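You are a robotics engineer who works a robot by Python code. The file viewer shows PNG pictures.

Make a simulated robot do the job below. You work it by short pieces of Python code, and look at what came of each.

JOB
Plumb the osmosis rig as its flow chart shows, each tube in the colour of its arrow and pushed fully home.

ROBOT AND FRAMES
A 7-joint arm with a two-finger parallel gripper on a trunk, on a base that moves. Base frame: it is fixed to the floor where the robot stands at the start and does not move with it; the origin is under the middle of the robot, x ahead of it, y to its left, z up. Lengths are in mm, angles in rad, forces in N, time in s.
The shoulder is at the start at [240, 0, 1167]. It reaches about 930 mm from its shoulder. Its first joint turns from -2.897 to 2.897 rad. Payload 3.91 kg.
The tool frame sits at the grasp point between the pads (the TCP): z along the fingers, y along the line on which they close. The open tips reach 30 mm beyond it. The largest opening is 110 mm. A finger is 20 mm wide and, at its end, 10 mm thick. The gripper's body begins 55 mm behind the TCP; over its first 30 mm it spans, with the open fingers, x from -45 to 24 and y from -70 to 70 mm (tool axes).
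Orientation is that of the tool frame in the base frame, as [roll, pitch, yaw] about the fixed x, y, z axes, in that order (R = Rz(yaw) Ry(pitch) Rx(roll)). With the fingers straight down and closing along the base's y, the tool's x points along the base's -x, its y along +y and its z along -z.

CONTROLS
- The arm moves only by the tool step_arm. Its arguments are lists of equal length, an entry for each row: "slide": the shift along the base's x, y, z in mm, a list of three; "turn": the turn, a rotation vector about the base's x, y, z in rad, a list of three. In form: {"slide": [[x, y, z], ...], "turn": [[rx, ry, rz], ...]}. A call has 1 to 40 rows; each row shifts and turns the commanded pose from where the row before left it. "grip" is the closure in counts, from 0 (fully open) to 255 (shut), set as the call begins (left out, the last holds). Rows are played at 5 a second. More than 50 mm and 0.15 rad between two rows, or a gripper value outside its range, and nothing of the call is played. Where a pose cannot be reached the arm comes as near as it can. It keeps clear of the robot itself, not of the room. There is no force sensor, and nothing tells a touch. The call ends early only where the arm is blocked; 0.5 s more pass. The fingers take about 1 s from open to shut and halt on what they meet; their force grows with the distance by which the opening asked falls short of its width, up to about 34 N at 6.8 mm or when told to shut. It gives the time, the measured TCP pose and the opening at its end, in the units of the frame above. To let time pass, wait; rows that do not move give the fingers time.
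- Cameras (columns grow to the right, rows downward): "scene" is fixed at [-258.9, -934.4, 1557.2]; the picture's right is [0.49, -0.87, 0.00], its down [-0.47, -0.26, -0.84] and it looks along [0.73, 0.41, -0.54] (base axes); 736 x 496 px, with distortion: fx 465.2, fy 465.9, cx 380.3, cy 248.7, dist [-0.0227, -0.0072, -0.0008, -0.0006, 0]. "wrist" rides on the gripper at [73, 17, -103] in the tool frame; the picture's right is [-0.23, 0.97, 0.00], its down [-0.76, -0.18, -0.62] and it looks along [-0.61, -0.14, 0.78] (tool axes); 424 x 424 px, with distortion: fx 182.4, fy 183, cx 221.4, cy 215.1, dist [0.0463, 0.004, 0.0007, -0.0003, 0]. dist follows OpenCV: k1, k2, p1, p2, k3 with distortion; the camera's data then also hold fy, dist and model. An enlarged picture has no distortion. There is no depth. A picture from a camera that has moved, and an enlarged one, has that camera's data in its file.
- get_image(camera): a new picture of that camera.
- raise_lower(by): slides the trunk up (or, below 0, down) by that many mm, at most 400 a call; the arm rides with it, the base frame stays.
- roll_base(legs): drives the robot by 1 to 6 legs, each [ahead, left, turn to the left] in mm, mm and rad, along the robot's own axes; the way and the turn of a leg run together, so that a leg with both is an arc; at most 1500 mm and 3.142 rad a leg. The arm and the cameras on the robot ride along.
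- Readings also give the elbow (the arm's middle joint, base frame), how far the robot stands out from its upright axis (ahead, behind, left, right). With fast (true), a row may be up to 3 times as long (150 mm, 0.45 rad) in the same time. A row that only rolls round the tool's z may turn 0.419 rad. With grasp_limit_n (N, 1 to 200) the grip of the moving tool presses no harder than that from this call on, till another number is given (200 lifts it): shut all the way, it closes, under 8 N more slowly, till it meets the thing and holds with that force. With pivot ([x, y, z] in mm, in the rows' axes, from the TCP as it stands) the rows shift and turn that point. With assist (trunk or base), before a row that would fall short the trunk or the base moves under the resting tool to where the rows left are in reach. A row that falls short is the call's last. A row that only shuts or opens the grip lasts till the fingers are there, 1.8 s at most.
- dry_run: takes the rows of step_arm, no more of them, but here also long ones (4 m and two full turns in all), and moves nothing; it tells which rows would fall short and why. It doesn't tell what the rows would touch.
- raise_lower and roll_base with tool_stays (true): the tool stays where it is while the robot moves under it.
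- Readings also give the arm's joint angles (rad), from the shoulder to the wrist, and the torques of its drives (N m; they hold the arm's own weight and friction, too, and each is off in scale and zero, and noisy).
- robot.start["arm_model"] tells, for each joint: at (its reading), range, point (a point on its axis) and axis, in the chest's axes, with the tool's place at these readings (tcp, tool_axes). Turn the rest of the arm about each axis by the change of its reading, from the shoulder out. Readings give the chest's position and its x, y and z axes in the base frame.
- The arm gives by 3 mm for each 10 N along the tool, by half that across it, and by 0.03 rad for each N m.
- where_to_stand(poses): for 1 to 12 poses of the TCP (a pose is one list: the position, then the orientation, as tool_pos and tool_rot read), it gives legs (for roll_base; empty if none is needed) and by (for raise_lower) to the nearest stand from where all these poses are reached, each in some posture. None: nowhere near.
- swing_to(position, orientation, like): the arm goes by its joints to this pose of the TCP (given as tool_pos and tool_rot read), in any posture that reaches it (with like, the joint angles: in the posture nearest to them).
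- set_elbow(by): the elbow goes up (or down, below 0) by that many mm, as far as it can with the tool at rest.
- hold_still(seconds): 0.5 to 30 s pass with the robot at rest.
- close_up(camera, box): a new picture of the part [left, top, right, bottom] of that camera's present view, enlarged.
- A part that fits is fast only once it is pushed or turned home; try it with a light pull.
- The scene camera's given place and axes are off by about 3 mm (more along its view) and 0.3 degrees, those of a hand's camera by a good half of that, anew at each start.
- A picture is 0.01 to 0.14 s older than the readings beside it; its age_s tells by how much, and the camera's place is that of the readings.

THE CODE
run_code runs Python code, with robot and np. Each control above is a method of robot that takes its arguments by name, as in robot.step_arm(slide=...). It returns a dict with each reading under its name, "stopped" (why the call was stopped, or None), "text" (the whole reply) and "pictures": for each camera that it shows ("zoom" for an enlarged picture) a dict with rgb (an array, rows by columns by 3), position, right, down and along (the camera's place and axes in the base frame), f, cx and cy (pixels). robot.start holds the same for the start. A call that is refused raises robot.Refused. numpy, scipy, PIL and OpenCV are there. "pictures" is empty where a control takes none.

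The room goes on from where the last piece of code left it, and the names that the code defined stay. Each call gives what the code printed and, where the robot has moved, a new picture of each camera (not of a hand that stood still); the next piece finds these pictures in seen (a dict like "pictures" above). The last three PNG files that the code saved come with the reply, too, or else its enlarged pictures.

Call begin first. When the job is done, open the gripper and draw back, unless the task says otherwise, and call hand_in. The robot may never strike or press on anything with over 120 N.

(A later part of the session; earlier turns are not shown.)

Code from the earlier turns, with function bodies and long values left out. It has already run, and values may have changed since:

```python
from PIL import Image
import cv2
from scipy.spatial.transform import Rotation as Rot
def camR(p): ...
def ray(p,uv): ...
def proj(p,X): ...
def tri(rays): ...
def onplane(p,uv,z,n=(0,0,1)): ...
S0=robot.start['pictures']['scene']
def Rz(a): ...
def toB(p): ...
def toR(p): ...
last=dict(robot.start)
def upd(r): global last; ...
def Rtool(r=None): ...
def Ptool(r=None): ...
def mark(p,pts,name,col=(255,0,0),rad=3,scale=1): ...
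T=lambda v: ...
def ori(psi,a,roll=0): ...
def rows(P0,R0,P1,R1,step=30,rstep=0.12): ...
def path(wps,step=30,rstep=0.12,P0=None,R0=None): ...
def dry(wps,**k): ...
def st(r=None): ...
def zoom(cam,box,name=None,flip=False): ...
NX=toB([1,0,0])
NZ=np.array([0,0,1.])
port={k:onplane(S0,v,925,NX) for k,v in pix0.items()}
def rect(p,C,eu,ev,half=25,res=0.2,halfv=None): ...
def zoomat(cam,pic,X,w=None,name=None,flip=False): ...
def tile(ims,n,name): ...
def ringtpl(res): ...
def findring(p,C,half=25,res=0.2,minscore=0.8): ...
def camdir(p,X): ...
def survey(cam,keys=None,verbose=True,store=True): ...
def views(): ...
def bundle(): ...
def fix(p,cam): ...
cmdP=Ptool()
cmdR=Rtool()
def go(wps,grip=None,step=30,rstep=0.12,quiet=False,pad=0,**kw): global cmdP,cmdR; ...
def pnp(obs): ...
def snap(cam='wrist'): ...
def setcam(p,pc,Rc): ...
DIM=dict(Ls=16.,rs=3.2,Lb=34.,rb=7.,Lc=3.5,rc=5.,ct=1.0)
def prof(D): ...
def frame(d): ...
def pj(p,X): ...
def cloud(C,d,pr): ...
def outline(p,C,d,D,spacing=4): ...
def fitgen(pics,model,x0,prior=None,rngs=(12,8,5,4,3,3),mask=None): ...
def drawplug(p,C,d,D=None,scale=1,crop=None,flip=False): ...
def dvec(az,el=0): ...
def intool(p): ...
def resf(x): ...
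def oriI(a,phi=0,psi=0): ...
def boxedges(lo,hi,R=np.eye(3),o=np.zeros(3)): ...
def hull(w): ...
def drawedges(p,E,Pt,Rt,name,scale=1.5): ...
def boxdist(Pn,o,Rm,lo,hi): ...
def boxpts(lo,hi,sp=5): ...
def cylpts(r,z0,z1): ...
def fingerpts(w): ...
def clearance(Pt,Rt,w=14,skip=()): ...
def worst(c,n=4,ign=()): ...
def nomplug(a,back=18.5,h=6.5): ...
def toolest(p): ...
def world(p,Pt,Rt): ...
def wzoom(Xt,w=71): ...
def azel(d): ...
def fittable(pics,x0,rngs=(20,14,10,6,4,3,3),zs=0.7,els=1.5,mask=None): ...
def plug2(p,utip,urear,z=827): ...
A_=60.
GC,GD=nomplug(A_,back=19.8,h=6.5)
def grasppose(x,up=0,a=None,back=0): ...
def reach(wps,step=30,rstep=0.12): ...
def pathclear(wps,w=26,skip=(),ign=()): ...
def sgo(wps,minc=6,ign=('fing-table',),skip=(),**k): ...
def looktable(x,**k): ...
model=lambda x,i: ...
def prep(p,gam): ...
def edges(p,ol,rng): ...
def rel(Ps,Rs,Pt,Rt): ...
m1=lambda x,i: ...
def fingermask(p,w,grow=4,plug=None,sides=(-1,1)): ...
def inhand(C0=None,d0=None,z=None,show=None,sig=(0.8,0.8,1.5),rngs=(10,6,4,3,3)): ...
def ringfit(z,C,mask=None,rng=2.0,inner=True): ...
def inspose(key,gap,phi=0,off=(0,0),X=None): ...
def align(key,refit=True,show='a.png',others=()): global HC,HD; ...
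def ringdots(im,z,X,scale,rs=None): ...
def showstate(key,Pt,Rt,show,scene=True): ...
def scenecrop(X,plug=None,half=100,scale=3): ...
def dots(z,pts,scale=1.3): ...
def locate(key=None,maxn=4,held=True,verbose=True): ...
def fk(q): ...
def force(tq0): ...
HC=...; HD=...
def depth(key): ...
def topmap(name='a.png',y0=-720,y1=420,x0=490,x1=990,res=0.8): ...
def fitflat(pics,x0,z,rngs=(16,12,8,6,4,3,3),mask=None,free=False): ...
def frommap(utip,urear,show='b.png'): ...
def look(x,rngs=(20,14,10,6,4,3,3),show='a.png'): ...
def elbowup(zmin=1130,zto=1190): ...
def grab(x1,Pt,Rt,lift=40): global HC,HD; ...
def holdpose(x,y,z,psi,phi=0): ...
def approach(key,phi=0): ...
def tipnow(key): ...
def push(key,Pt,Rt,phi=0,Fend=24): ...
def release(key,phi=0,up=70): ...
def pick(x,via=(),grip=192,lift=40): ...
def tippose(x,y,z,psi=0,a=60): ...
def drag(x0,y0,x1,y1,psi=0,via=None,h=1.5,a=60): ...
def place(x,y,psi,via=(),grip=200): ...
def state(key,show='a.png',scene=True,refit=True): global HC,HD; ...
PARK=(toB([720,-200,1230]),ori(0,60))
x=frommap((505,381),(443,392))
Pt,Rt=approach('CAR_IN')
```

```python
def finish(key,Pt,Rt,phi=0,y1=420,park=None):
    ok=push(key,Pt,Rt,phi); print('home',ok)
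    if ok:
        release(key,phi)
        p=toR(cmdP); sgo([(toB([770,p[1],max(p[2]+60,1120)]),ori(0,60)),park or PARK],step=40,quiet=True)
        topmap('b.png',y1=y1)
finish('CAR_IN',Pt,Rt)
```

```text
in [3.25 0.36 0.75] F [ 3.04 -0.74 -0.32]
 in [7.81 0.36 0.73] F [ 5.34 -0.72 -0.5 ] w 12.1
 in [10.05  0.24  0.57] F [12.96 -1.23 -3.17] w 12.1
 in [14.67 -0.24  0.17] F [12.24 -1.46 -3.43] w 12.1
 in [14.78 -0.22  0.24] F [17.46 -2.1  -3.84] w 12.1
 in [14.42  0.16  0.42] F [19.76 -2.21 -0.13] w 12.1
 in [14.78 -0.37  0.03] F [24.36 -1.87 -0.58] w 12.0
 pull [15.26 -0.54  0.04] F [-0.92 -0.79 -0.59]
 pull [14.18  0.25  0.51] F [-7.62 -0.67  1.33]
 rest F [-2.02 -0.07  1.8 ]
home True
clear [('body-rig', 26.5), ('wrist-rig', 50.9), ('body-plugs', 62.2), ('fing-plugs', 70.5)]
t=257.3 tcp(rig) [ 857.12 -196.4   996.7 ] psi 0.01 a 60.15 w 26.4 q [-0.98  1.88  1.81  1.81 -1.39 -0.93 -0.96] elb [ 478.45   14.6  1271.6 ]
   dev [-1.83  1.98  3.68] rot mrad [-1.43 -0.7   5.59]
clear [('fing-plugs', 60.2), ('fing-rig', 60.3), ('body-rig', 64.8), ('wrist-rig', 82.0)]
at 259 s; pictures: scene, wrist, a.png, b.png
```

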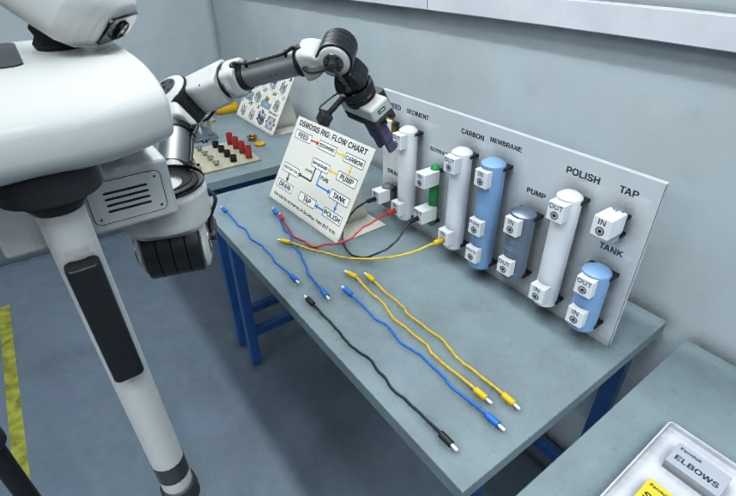

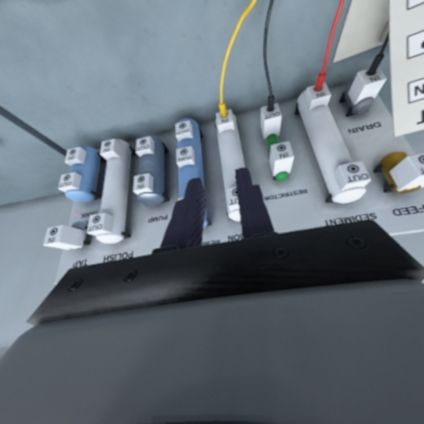

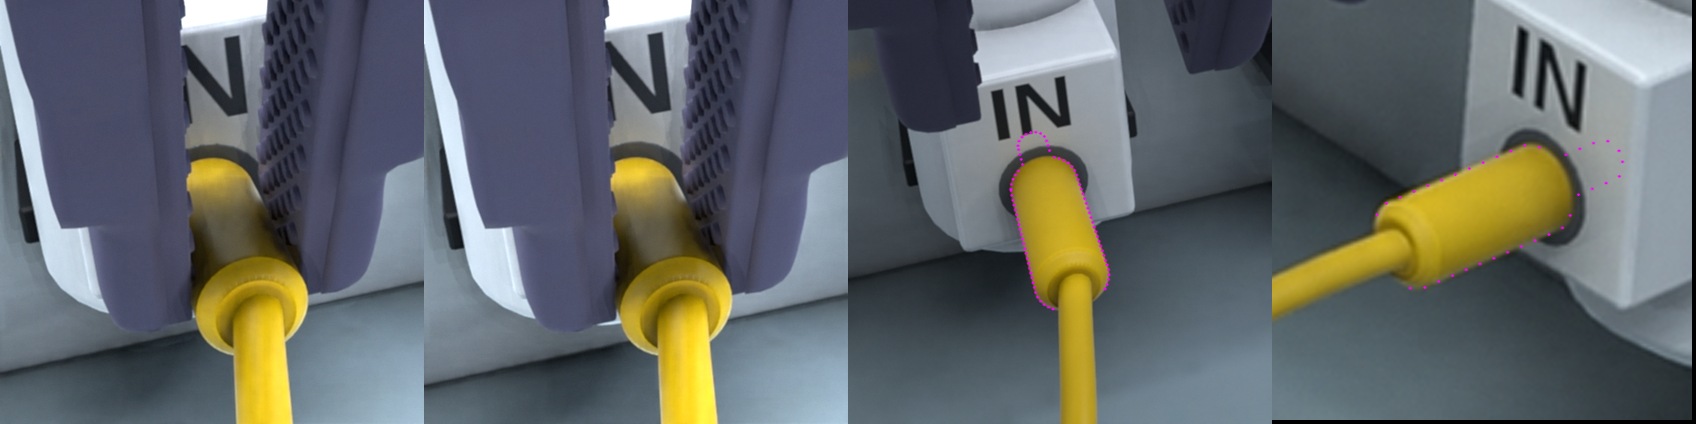

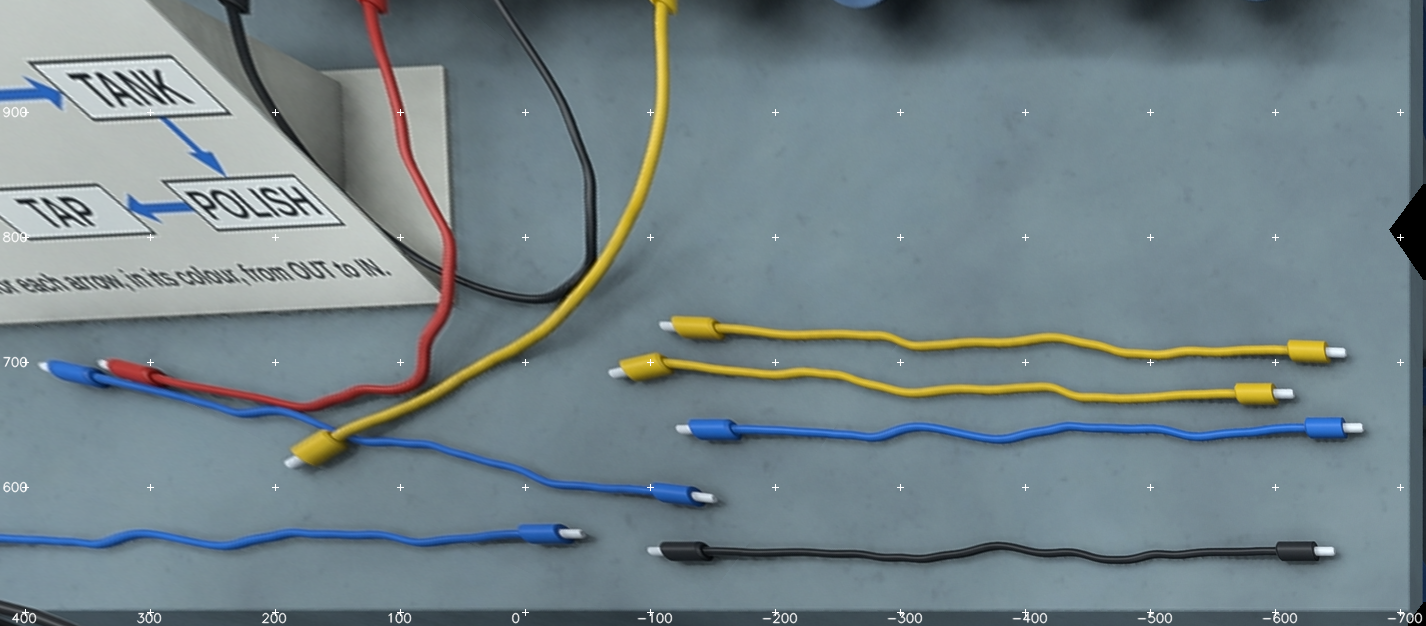

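```python
x=frommap((716,498),(655,490))
pick(x,via=[(toB([640,-150,1080]),ori(-60,60))],lift=15)
sgo([holdpose(594,-250,845,-92),holdpose(596,-500,845,-90)],step=15,pad=1)
place(596,-505,-90)
sgo([(toB([680,-400,1080]),ori(-50,60)),PARK],step=40)
topmap('b.png')
```

```text
scene plug [ 591.92 -139.19  827.    -96.67    0.  ] [(45, 0.3)] init [ 592.59 -138.07  827.    -97.47    0.  ]
clear [('cam-table', 91.4), ('body-table', 92.1), ('wrist-table', 119.5), ('cam-chart', 142.5)]
t=263.7 tcp(rig) [ 594.65 -106.92  876.8 ] psi -96.54 a 59.86 w 27.2 q [-1.69  1.07  1.57  2.02 -1.63 -1.67  1.31] elb [258.31  67.4  993.7 ]
   dev [-0.89  1.34  0.32] rot mrad [-2.13  2.5   2.38]
t=265.4 tcp(rig) [ 594.81 -107.29  877.2 ] psi -96.48 a 59.98 w 27.2 q [-1.58  1.66  1.92  2.03 -2.05 -1.1   1.46] elb [ 285.37  110.21 1181.2 ]
   dev [-0.73  0.98  0.72]
plug [ 592.26 -139.32  826.3   -96.83    0.  ] [(107, 0.15)] free [ 592.32 -139.07  826.47  -96.87   -0.46] [(107, 0.13)]
plug [ 591.94 -140.25  826.3   -96.9     0.  ] [(105, 0.23)] free [ 592.08 -139.69  826.63  -96.95   -0.35] [(106, 0.16)]
touch F [-0.12  0.18 -1.6 ]
width 12.3
t=269.0 tcp(rig) [ 595.48 -113.54  866.  ] psi -97.00 a 60.03 w 12.3 q [-1.57  1.62  1.94  2.03 -2.01 -1.09  1.46] elb [ 289.92  105.33 1172.1 ]
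   dev [-0.68  1.96  1.67] rot mrad [-0.26  0.7  -0.78]
inhand along,up,pitch,y,yaw [-0.66  0.16 -0.37  0.22  0.13] [(56, 0.26)]
clear [('cam-table', 79.4), ('body-table', 80.0), ('wrist-table', 107.4), ('cam-chart', 137.9)]
t=274.5 tcp(rig) [ 592.59 -473.63  870.7 ] psi -89.66 a 59.98 w 12.3 q [-0.74  1.59  1.95  2.25 -1.36 -0.74  0.04] elb [ 545.85  -31.15 1164.6 ]
   dev [-3.19  0.89  1.38] rot mrad [-0.39 -3.11  6.  ]
clear [('cam-table', 84.3), ('body-table', 85.0), ('wrist-table', 112.3), ('wrist-rig', 273.6)]
t=279.0 tcp(rig) [ 594.87 -480.05  933.1 ] psi -89.89 a 60.26 w 23.8 q [-0.75  1.71  1.79  2.28 -1.57 -0.8   0.07] elb [ 544.08  -32.36 1202.8 ]
   dev [-3.22  0.56  1.2 ] rot mrad [ 4.4  -0.19  5.46]
clear [('cam-table', 146.8), ('body-table', 147.3), ('wrist-table', 174.9), ('fing-rig', 193.6)]
t=282.4 tcp(rig) [ 718.72 -198.88 1231.6 ] psi 0.35 a 60.21 w 23.8 q [-1.26  1.9   1.07  2.05 -1.69 -1.51 -0.9 ] elb [ 387.37   58.8  1300.6 ]
   dev [-1.28  1.12  1.6 ] rot mrad [-2.26  3.59  6.12]
at 282 s; pictures: scene, wrist, a.png, b.png
```

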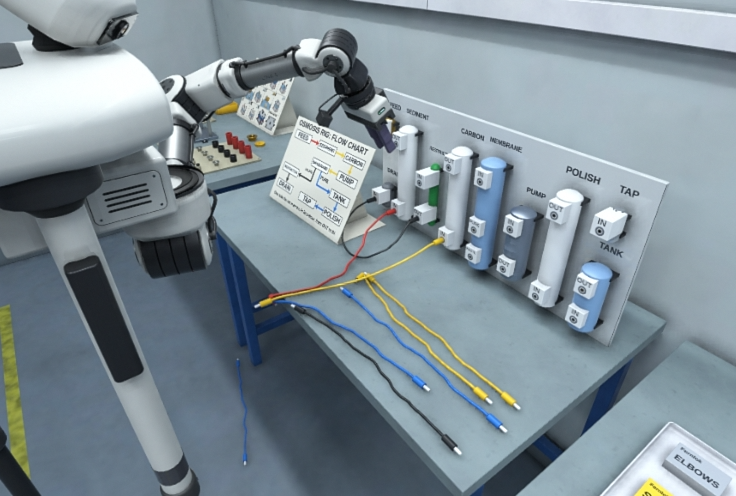

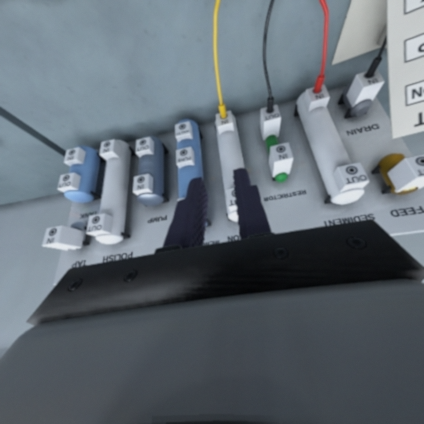

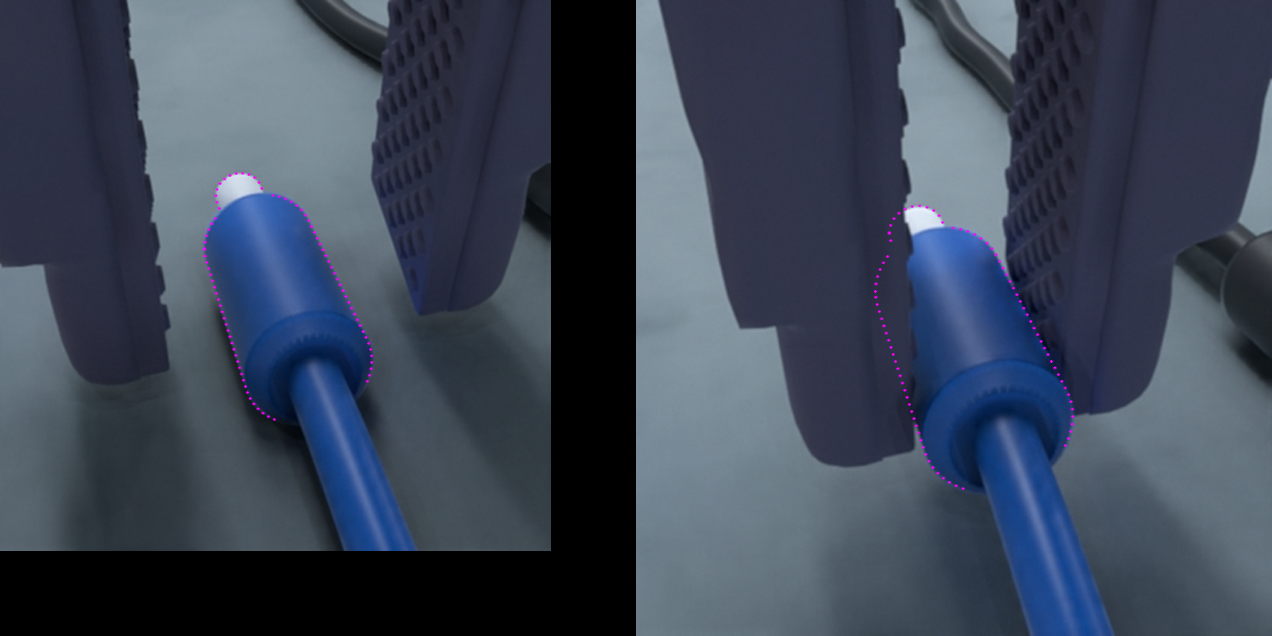

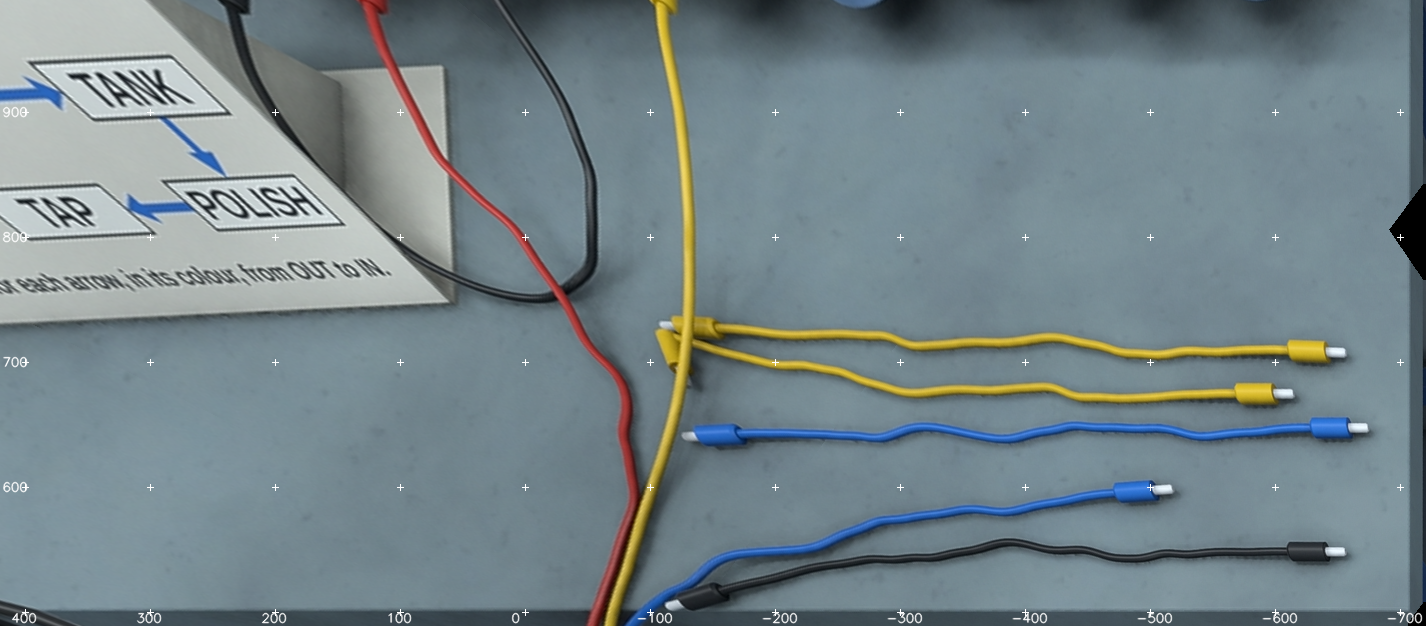

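```python
z1=fix(zoom('scene',[225,255,348,338],'a.png'),'scene')
z2=fix(zoom('scene',[150,345,350,480],'b.png'),'scene')
z3=fix(zoom('scene',[310,240,433,323],'c.png'),'scene')
for u in [(238,358),(245,465)]: print(toR(onplane(fix(S0,'scene'),u,7)))
print(last['text'])
```

```text
[535.99 631.23   7.  ]
[347.39 115.84   7.  ]
time: 282.4
tool_pos: [578.0, -471.2, 1231.6]
tool_rot: [-3.139, 0.52, 2.735]
gripper_width: 23.8
joint angles: [-1.264, 1.897, 1.068, 2.049, -1.693, -1.513, -0.904]
joint torques: [0.32, 13.43, -7.56, -3.55, 0.57, 0.41, -0.01]
elbow: [378.3, -102.0, 1300.6]
joints allow a turn about the tool's z of: [3.84, -2.094]
trunk travel left (down, up): [-682.0, 0.0]
robot x, y, heading: [-84.0, -241.8, -0.411]
stands out: [723.0, 340.0, 381.0, 340.0]
chest position: [44.3, -295.2, 1167.1]
chest axes: [[0.9159, -0.4013, -0.0001], [0.4013, 0.9159, 0.0001], [0.0001, -0.0001, 1.0]]
at 282 s; pictures: a.png, b.png, c.png
```

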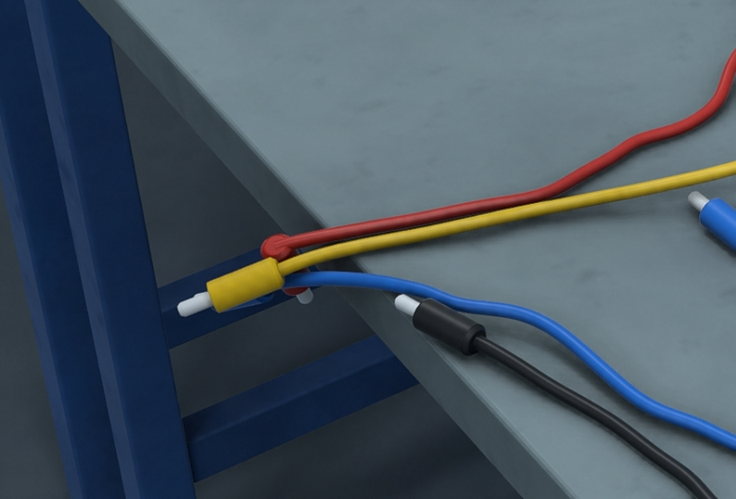

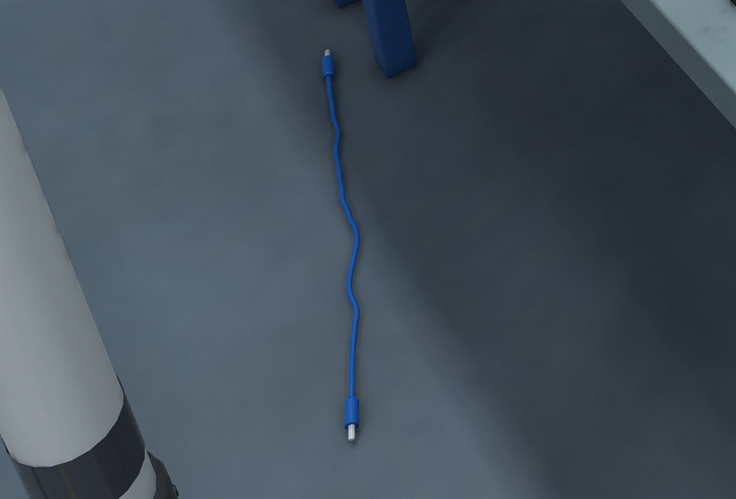

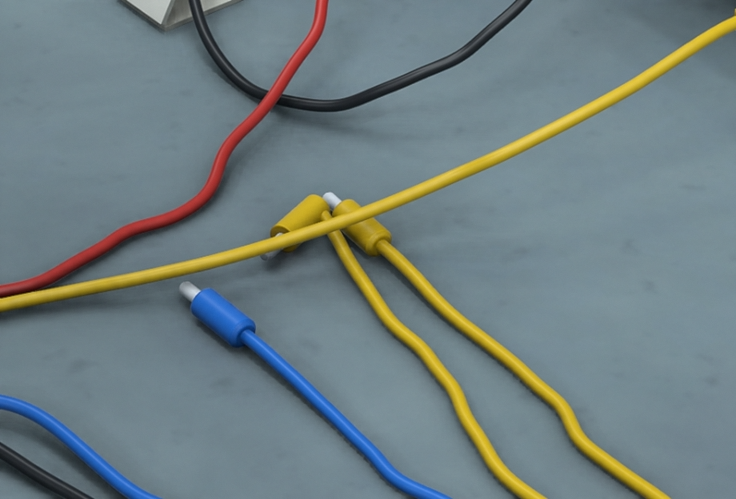

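```python
sgo([(toB([620,-20,1120]),ori(-50,60)),(toB([480,20,980]),ori(-90,70))],step=35,grip=0,pad=1)
Xc=toB([455,-55,810])
z=wzoom(Rtool().T@(Xc-Ptool()),120); Pt,Rt=toolest(z); zA=world(z,Pt,Rt)
Image.fromarray(cv2.resize(zA['rgb'],None,fx=2,fy=2,interpolation=cv2.INTER_CUBIC)).save('a.png')
```

```text
clear [('fing-rig', 197.7), ('fing-chart', 203.5), ('body-table', 203.5), ('cam-table', 215.0)]
t=285.7 tcp(rig) [478.81  19.24 979.8 ] psi -89.76 a 69.66 w 110.1 q [-2.05  1.32  1.41  2.14 -1.8  -1.81  1.42] elb [ 128.48   75.02 1081.4 ]
   dev [-1.19 -0.76 -0.2 ] rot mrad [-5.93 -2.44  4.1 ]
at 286 s; pictures: scene, wrist, a.png
```

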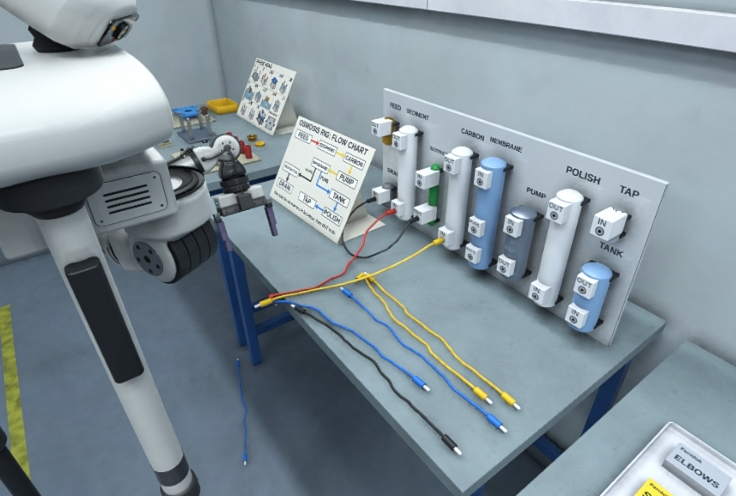

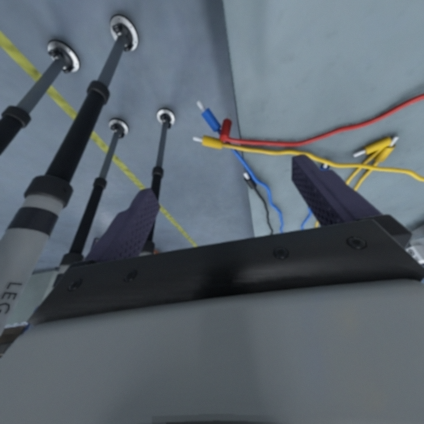

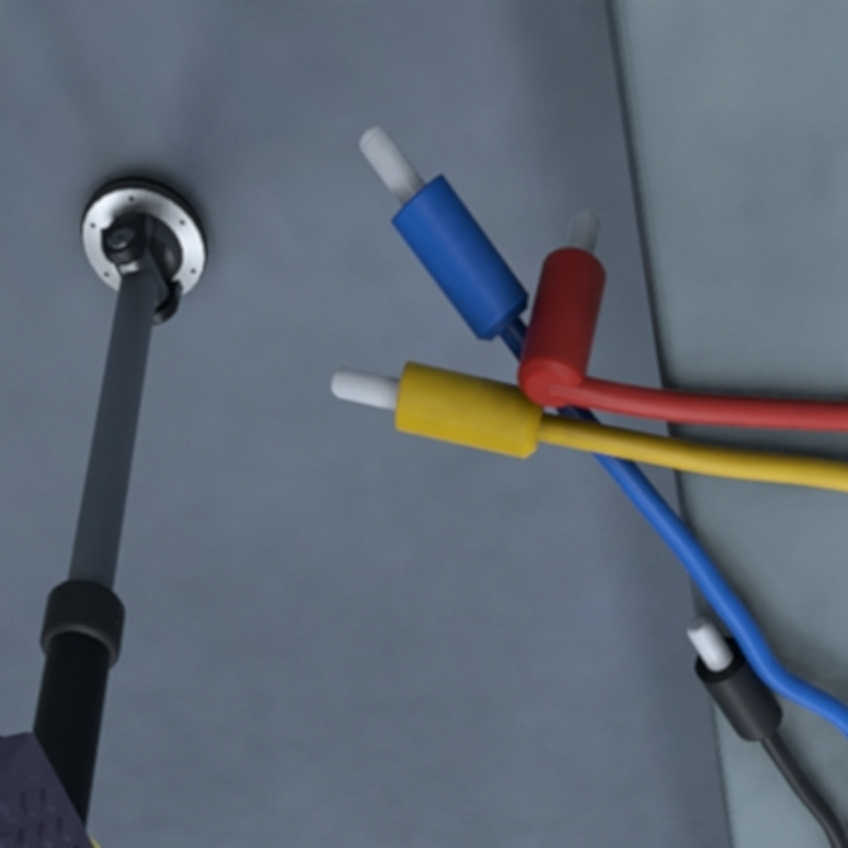

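```python
def T2(a,b): 
    X,e=tri([ray(zA,(np.array(a)+.5)/2-.5),ray(z1,b)]); return toR(X),e.round(1)
print('yel tip',T2((334,383),(181,309)),'rear',T2((540,428),(281,267)))
print('red tip',T2((586,215),(308,300)),'rear',T2((548,385),(277,244)))
print('blk tip',T2((697,624),(398,300)),'rear',T2((765,735),(478,341)))
for n,u in (('blue tip',(370,133)),('blue rear',(505,320))):
    for zz in (790,800,810,820): X=onplane(zA,(np.array(u)+.5)/2-.5,zz); print(n,toR(X),proj(z1,X))
print('edge',toR(onplane(zA,(305,0),820)),toR(onplane(zA,(366,423),820)))
```

```text
yel tip (array([437.44, -44.42, 806.36]), array([0., 0.])) rear (array([478.37, -58.15, 818.22]), array([0., 0.]))
red tip (array([495.71, -38.72, 778.95]), array([0.2, 0.2])) rear (array([482.42, -46.35, 821.15]), array([0.2, 0.2]))
blk tip (array([ 504.16, -117.  ,  826.64]), array([0.4, 0.4])) rear (array([ 517.3 , -161.93,  828.87]), array([0.9, 0.9]))
blue tip [458.35  -5.98 790.  ] [194.21 274.49]
blue tip [459.79  -1.1  800.  ] [189.41 249.77]
blue tip [461.22   3.78 810.  ] [184.6  224.98]
blue tip [462.65   8.66 820.  ] [179.78 200.15]
blue rear [474.54 -50.62 790.  ] [273.02 312.84]
blue rear [475.35 -44.03 800.  ] [265.15 286.23]
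blue rear [476.17 -37.44 810.  ] [257.27 259.59]
blue rear [476.98 -30.85 820.  ] [249.38 232.93]
edge [505.68  18.33 820.  ] [ 505.67 -226.59  820.  ]
at 286 s; pictures: none, as the robot has not moved
```

```python
def fit5(pics,x0,rngs=(10,8,6,4,3,3),mask=None,sg=(3,3,3,5,5)):
    x0=np.array(x0,float); return fitgen(pics,lambda x,i:(toB(x[:3]),dvec(x[3],x[4]),DIM),x0,prior=lambda x:np.repeat((x-x0)/sg,2),rngs=rngs,mask=mask)
xy,info=fit5([zA,z1],[451.1,-49,810.3,161.5,-15.5]); print(xy,info)
tile([drawplug(p,toB(xy[:3]),dvec(*xy[3:]),scale=2,crop=200) for p in(zA,z1)],2,'a.png')
def graspair(x,up=0):
    R_=ori(x[3],A_-x[4]); u=-(R_@np.array([np.cos(np.radians(A_)),0,np.sin(np.radians(A_))])); return toB(x[:3])+u*up-R_@GC,R_
def flipwrist():
    global cmdP,cmdR
    q=np.array(last['joint angles']); like=q.copy(); like[4]-=np.pi*np.sign(q[4]); like[5]*=-1; like[6]-=np.pi*np.sign(q[6]); print(like)
    r=upd(robot.swing_to(position=list(map(float,cmdP)),orientation=list(map(float,Rot.from_matrix(cmdR).as_euler('xyz'))),like=list(map(float,like)))); st()
sgo([(toB([620,-50,1120]),ori(-50,60)),(toB([620,-420,1170]),ori(0,60))],step=40,grip=192)
elbowup(1250,1290)
flipwrist()
wp=[(toB([640,-200,1080]),ori(70,65)),(toB([540,-70,980]),ori(140,70)),graspair(xy,70),graspair(xy,0)]
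print(reach(wp),pathclear(wp,ign=['fing-table']))
```

```text
[450.3  -48.59 809.32 160.49 -14.56] [(61, 0.09), (60, 0.24)]
clear [('body-table', 203.5), ('fing-chart', 213.7), ('cam-table', 215.0), ('wrist-table', 236.8)]
t=289.3 tcp(rig) [ 615.47 -419.56 1172.3 ] psi 0.41 a 59.97 w 27.6 q [-0.72  1.97  1.13  2.31 -1.63 -1.66 -1.66] elb [ 522.66  -61.66 1318.3 ]
   dev [-4.53  0.44  2.3 ] rot mrad [ 6.58 -0.39  7.2 ]
[-0.72  1.97  1.13  2.31  1.51  1.66  1.49]
t=294.2 tcp(rig) [ 621.74 -420.4  1170.3 ] psi 0.09 a 59.98 w 27.6 q [-0.73  1.97  1.15  2.3   1.52  1.64  1.5 ] elb [ 522.78  -60.19 1321.9 ]
True [('body-table', 66.2), ('cam-table', 83.3), ('wrist-table', 101.9), ('body-rig', 237.0)]
at 294 s; pictures: scene, wrist, a.png
```

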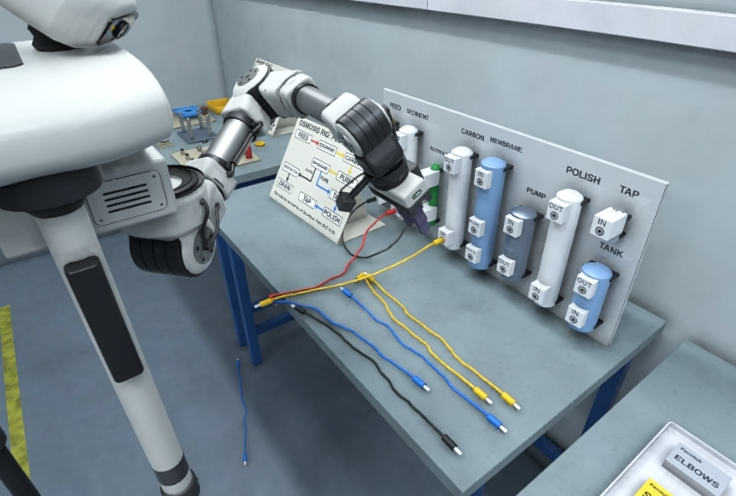

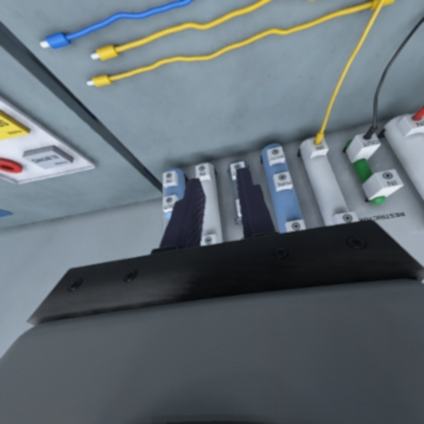

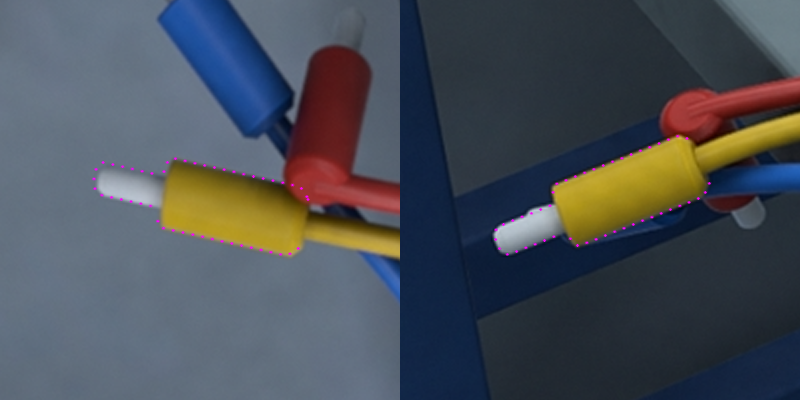

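```python
sgo(wp[:3]+[graspair(xy,25)],pad=1,grip=197); elbowup()
def lookair(x,show='a.png',rngs=(16,12,8,6,4,3,3),scene=True):
    Xt=Rtool().T@(toB(x[:3])-dvec(*x[3:])*8-Ptool()); z=wzoom(Xt,80); Pt,Rt=toolest(z); z=world(z,Pt,Rt)
    m=fingermask(z,last['gripper_width'],3); H=m.shape[0]; mask=lambda i,p,ol:m[np.clip(ol[:,5].astype(int),0,H-1),np.clip(ol[:,4].astype(int),0,H-1)]==0
    x1,info=fit5([z],x,rngs,mask,sg=(1,1,1,2,2)); print('plug',x1,info)
    look.im=drawplug(z,toB(x1[:3]),dvec(*x1[3:5]),scale=1.4,flip=True)
    if show: tile([look.im]+([scenecrop(toB(x1[:3]))] if scene else []),2,show)
    return x1,Pt,Rt
x1,Pt,Rt=lookair(xy)
```

```text
clear [('body-table', 90.4), ('cam-table', 107.5), ('wrist-table', 126.1), ('body-rig', 237.0)]
t=300.2 tcp(rig) [463.57 -53.21 863.  ] psi 160.44 a 74.47 w 25.2 q [-1.76  1.66  1.96  2.39  1.72  1.51 -0.3 ] elb [ 223.27  108.37 1183.4 ]
   dev [ 1.15 -0.32 -0.79] rot mrad [ 1.98  0.98 -0.83]
plug [451.03 -49.06 808.81 160.44 -15.17] [(110, 0.1)]
at 300 s; pictures: scene, wrist, a.png
```

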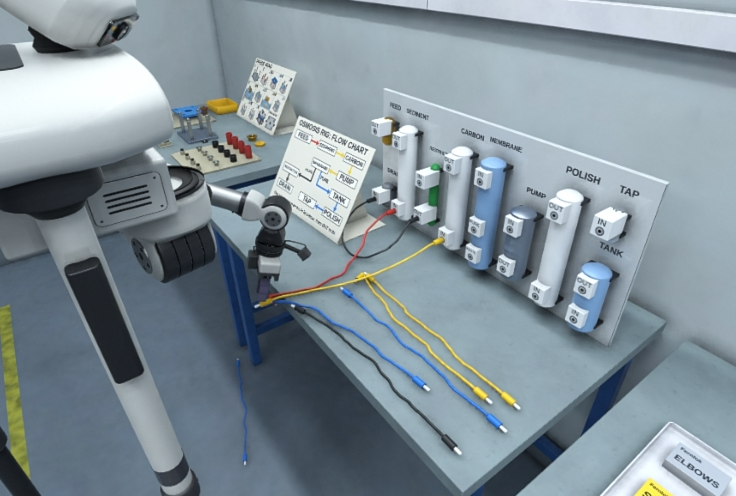

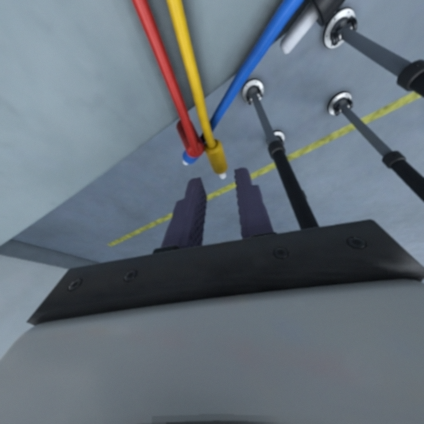

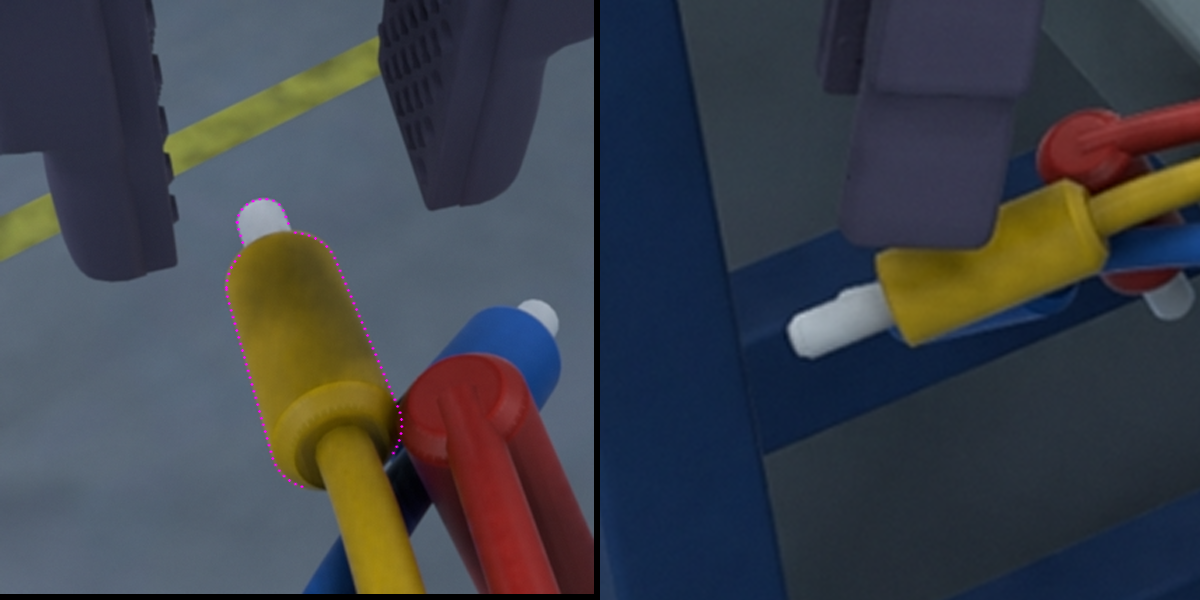

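```python
d=dvec(*x1[3:]); Pg,Rg=rel(*graspair(x1,0),Pt,Rt); Pu,_=rel(*graspair(x1,20),Pt,Rt)
go([(Pu+d*12,Rg),(Pg+d*12,Rg),(Pg,Rg)],step=4,pad=2)
x2,Pt,Rt=lookair(x1,rngs=(12,8,6,4,3,3))
print(Rt.T@(toB(x2[:3])-Pt)-GC)
```

```text
t=303.1 tcp(rig) [468.92 -54.46 840.9 ] psi 160.56 a 75.05 w 25.2 q [-1.74  1.63  1.98  2.37  1.75  1.49 -0.3 ] elb [ 229.54  107.52 1161.9 ]
   dev [0.29 1.34 0.97] rot mrad [-1.11  4.22  1.69]
plug [451.46 -49.83 810.1  161.1  -15.09] [(101, 0.1)]
[ 1.24  0.9  -0.16]
at 303 s; pictures: scene, wrist, a.png
```

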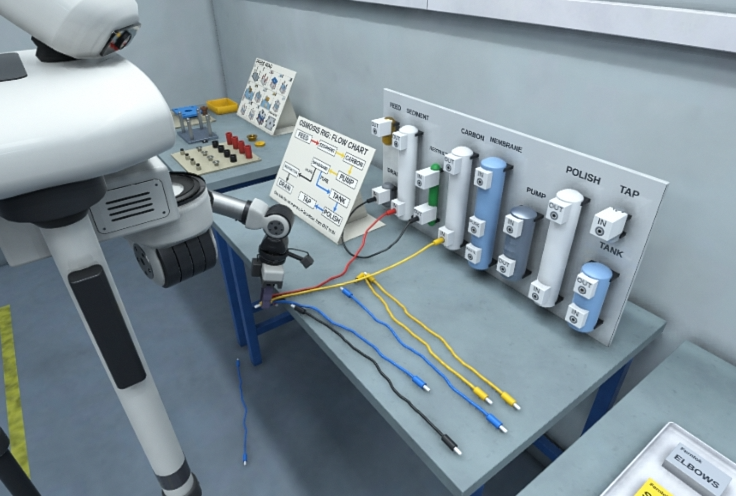

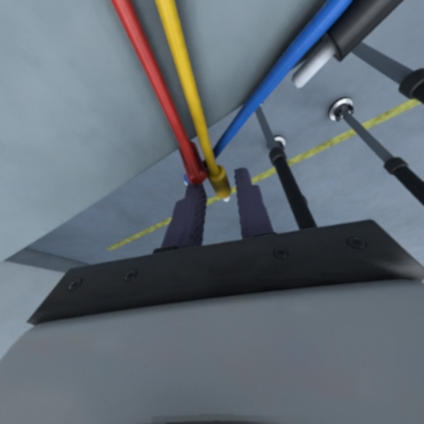

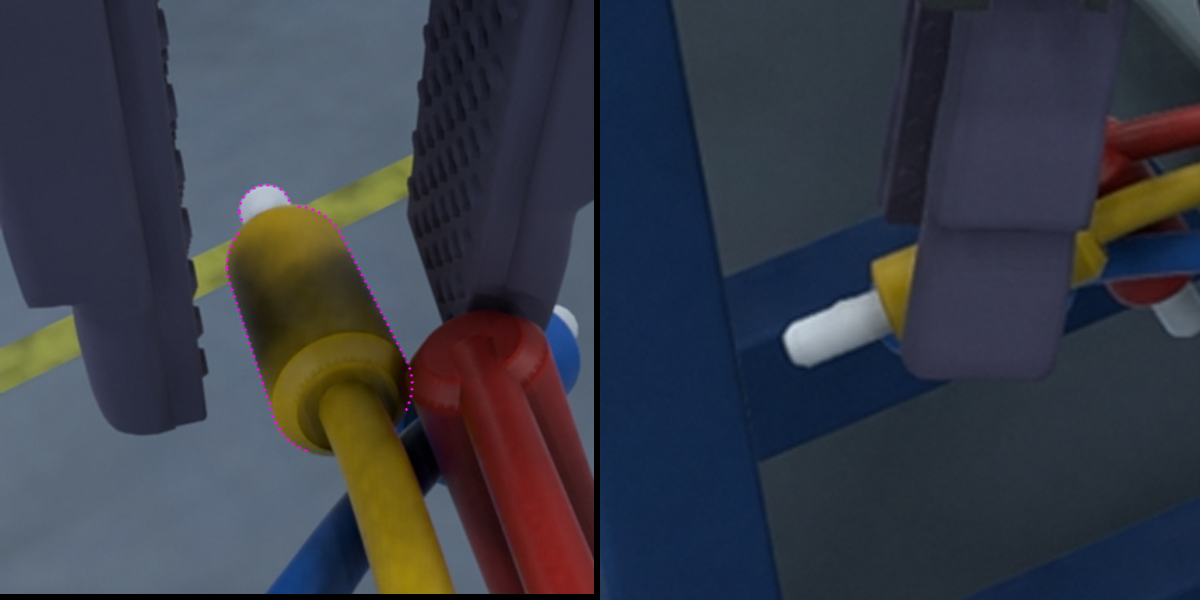

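```python
go([rel(*graspair(x2,0),Pt,Rt)],step=3,pad=1,quiet=True)
go([(cmdP,None)],grip=255,pad=2,quiet=True); print(last['gripper_width'])
go([(cmdP+toB([0,-3,20]),None),(cmdP+toB([8,-6,55]),None)],step=6,pad=2)
HC,HD,im=inhand(sig=(1.5,1.5,3)); tile([im,scenecrop(toB([480,-55,830]),half=200,scale=1.5)],2,'a.png')
```

```text
12.6
t=307.7 tcp(rig) [476.37 -64.19 894.5 ] psi 161.01 a 75.16 w 12.6 q [-1.73  1.71  1.84  2.41  1.59  1.54 -0.33] elb [ 236.85  107.78 1194.8 ]
   dev [-1.13 -1.21 -0.29] rot mrad [ 2.79  2.07 -0.18]
inhand along,up,pitch,y,yaw [ 0.25 -0.07  0.38  0.29  0.25] [(46, 0.18)]
at 308 s; pictures: scene, wrist, a.png
```

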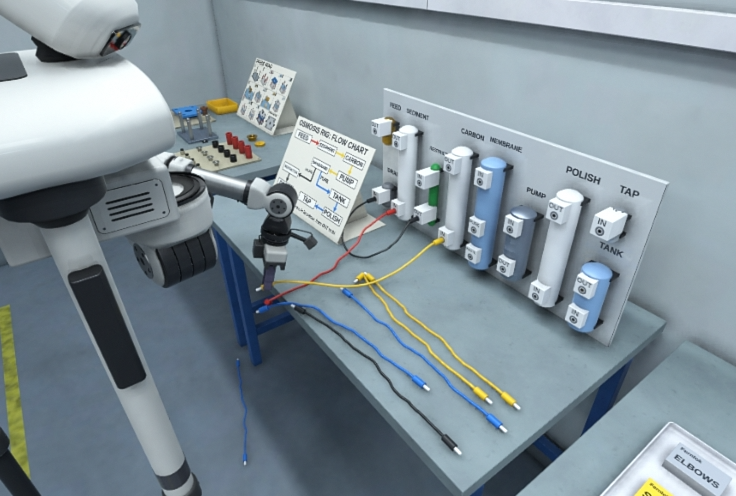

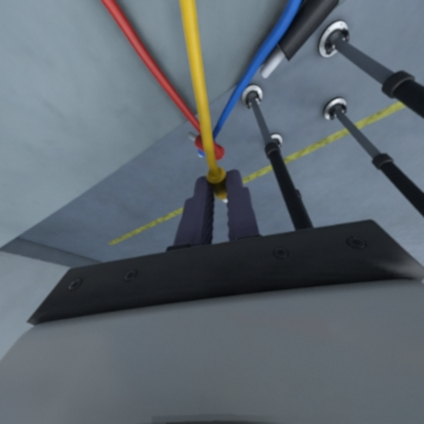

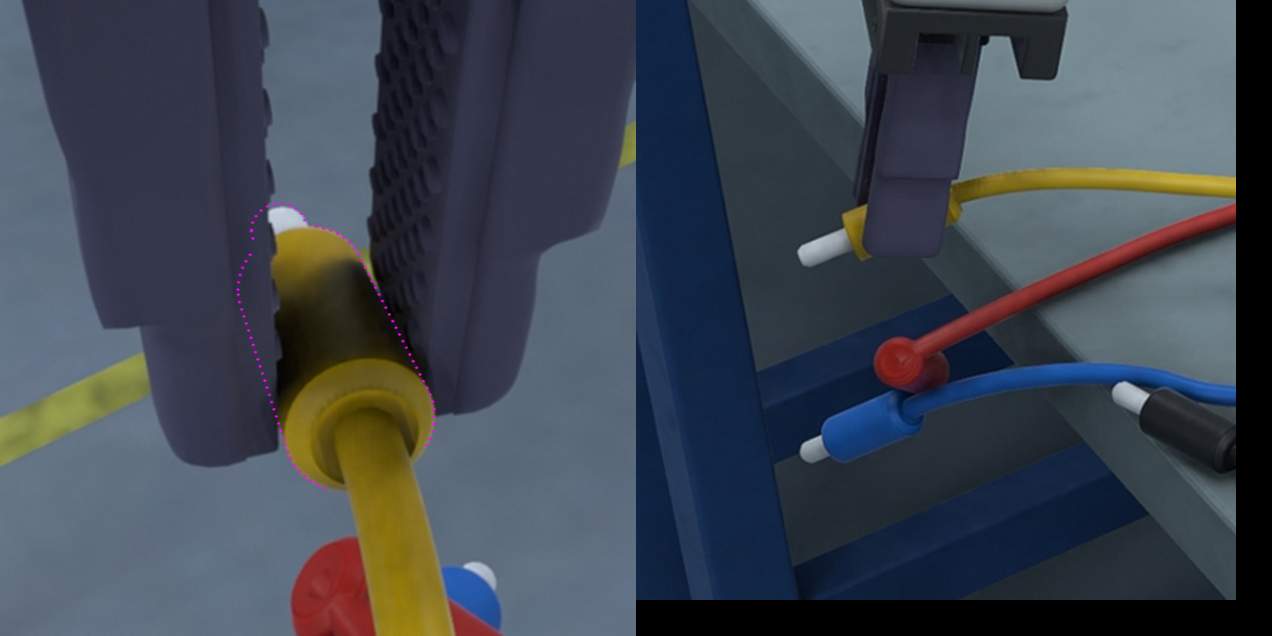

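```python
sgo([holdpose(480,-50,960,155),holdpose(560,40,1030,120),holdpose(680,70,1100,70),holdpose(800,40,1125,25),inspose('SED_OUT',22)],step=20,rstep=0.1,pad=1)
Pt,Rt=approach('SED_OUT')
```

```text
clear [('fing-rig', 39.4), ('fing-chart', 50.2), ('body-rig', 64.1), ('wrist-rig', 96.4)]
t=315.1 tcp(rig) [ 866.77   14.07 1131.9 ] psi -0.42 a 60.26 w 12.5 q [-1.2   1.75  1.37  1.41  1.54  1.29  2.9 ] elb [ 416.9    65.44 1228.1 ]
   dev [ 0.27  0.72 -2.3 ] rot mrad [-1.38 -2.06 -3.01]
inhand along,up,pitch,y,yaw [ 0.04 -0.15 -0.    0.62  1.06] [(45, 0.14)]
  locate SED_OUT(35: -0.1 0.1) FEED_OUT(270: 0.1 0.1) RES_IN(270: 0.2 0.4) CAR_OUT(270: 0.6 0.3) shift [-0.11 -0.01 -0.12]
  tip - port [-21.87   1.    -2.77] az,el [ 0.58 -0.35] w 12.5
inhand along,up,pitch,y,yaw [ 0.07 -0.1   0.17  0.63  1.07] [(46, 0.15)]
  own ring rejected (np.float64(0.97), 25, 0.018)
  locate FEED_OUT(270: -0.1 0.8) RES_IN(270: 0.7 1.2) CAR_OUT(270: 1.5 0.8) shift [-0.62 -0.08 -0.5 ]
  tip - port [-3.3  -1.17  1.53] az,el [0.18 0.17] w 12.5
inhand along,up,pitch,y,yaw [ 0.09 -0.12  0.16  0.6   1.  ] [(46, 0.16)]
  locate SED_OUT(62: -0.1 -0.0) FEED_OUT(270: 0.5 -0.0) RES_IN(270: -0.2 -0.0) CAR_OUT(270: 0.0 0.3) shift [ 0.42 -0.04 -0.27]
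  tip - port [-2.4   0.46 -0.26] az,el [0.05 0.06] w 12.5
at 317 s; pictures: scene, wrist, a.png
```

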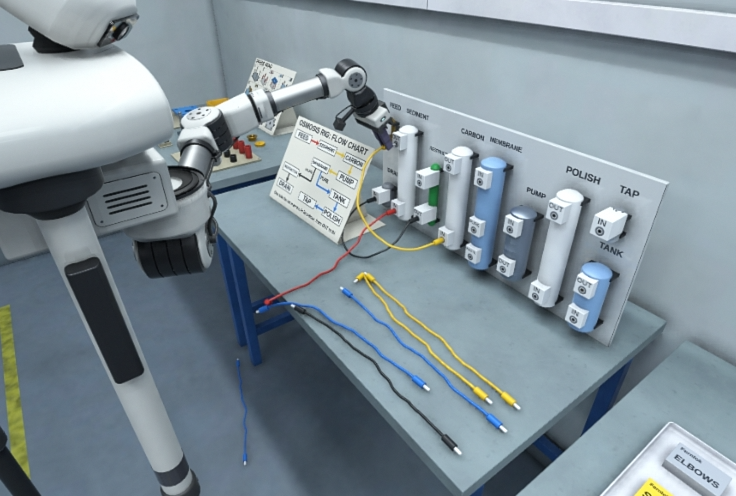

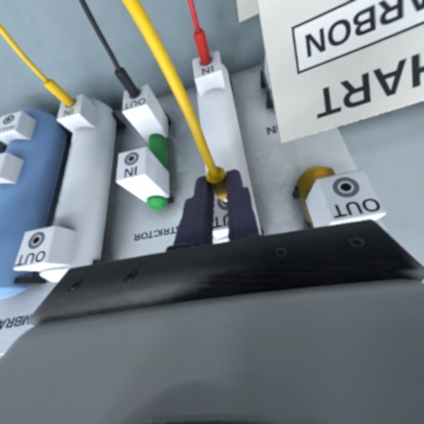

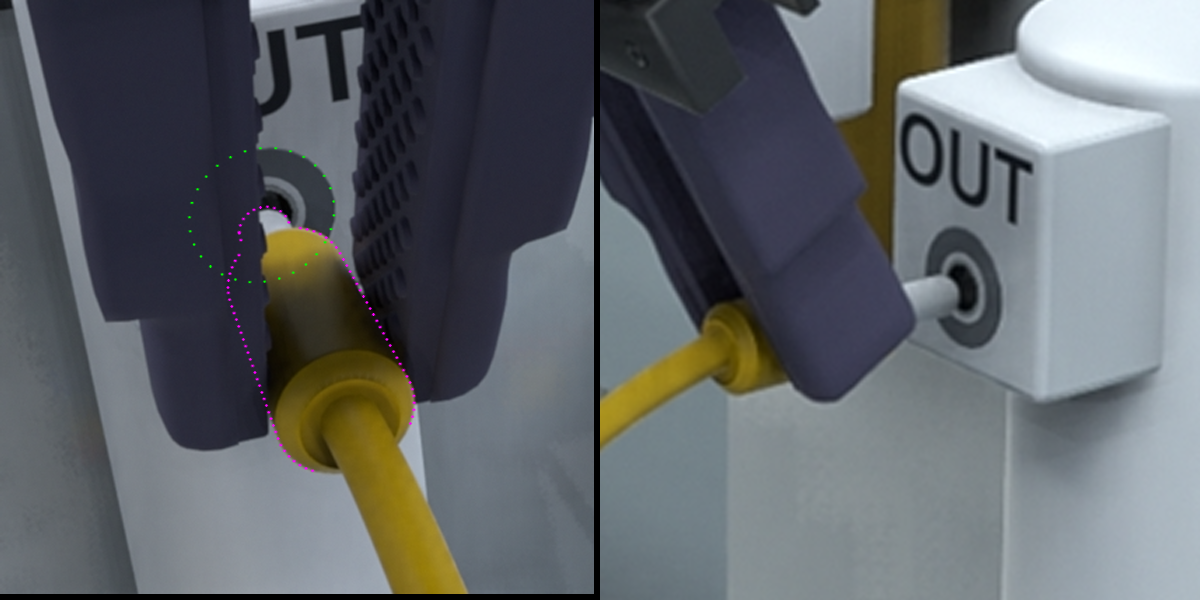

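```python
print(last['joint angles'])
if reach([(cmdP+NX*30,None),(cmdP+NX*12+NZ*22,None),(cmdP-NX*25+NZ*70,None)],step=5):
    ok=push('SED_OUT',Pt,Rt); print(ok)
    if ok: release('SED_OUT')
```

```text
[-1.152, 1.735, 1.386, 1.347, 1.564, 1.276, 2.93]
 in [4.25 0.03 0.31] F [2.71 0.09 1.37]
 in [8.43 0.07 0.29] F [2.86 0.18 1.61] w 12.5
 in [10.35  0.07  0.28] F [9.28 0.69 2.  ] w 12.5
 in [14.47  0.07  0.17] F [9.86 1.29 1.71] w 12.5
 in [14.85  0.08  0.16] F [10.43  1.37  2.52] w 12.5
 in [14.87  0.1   0.13] F [18.09  1.79  3.2 ] w 12.5
 in [14.83  0.09  0.13] F [21.52  2.33  3.67] w 12.5
 in [14.91  0.13  0.06] F [28.37  2.23  4.11] w 12.5
 pull [14.85  0.01  0.27] F [-2.7  -2.12  0.7 ]
 pull [14.85  0.01  0.27] F [-6.24 -2.54  0.02]
 rest F [-0.09 -0.49  0.73]
True
clear [('body-rig', 27.8), ('fing-chart', 41.0), ('wrist-rig', 65.3), ('body-chart', 96.1)]
t=328.8 tcp(rig) [ 860.13   12.02 1204.4 ] psi -1.17 a 60.03 w 26.3 q [-1.2   1.82  1.3   1.36  1.47  1.37  2.94] elb [ 417.09   57.54 1263.1 ]
   dev [ 1.65 -1.67 -1.22] rot mrad [-0.73 -4.1  -1.75]
at 329 s; pictures: scene, wrist, a.png
```

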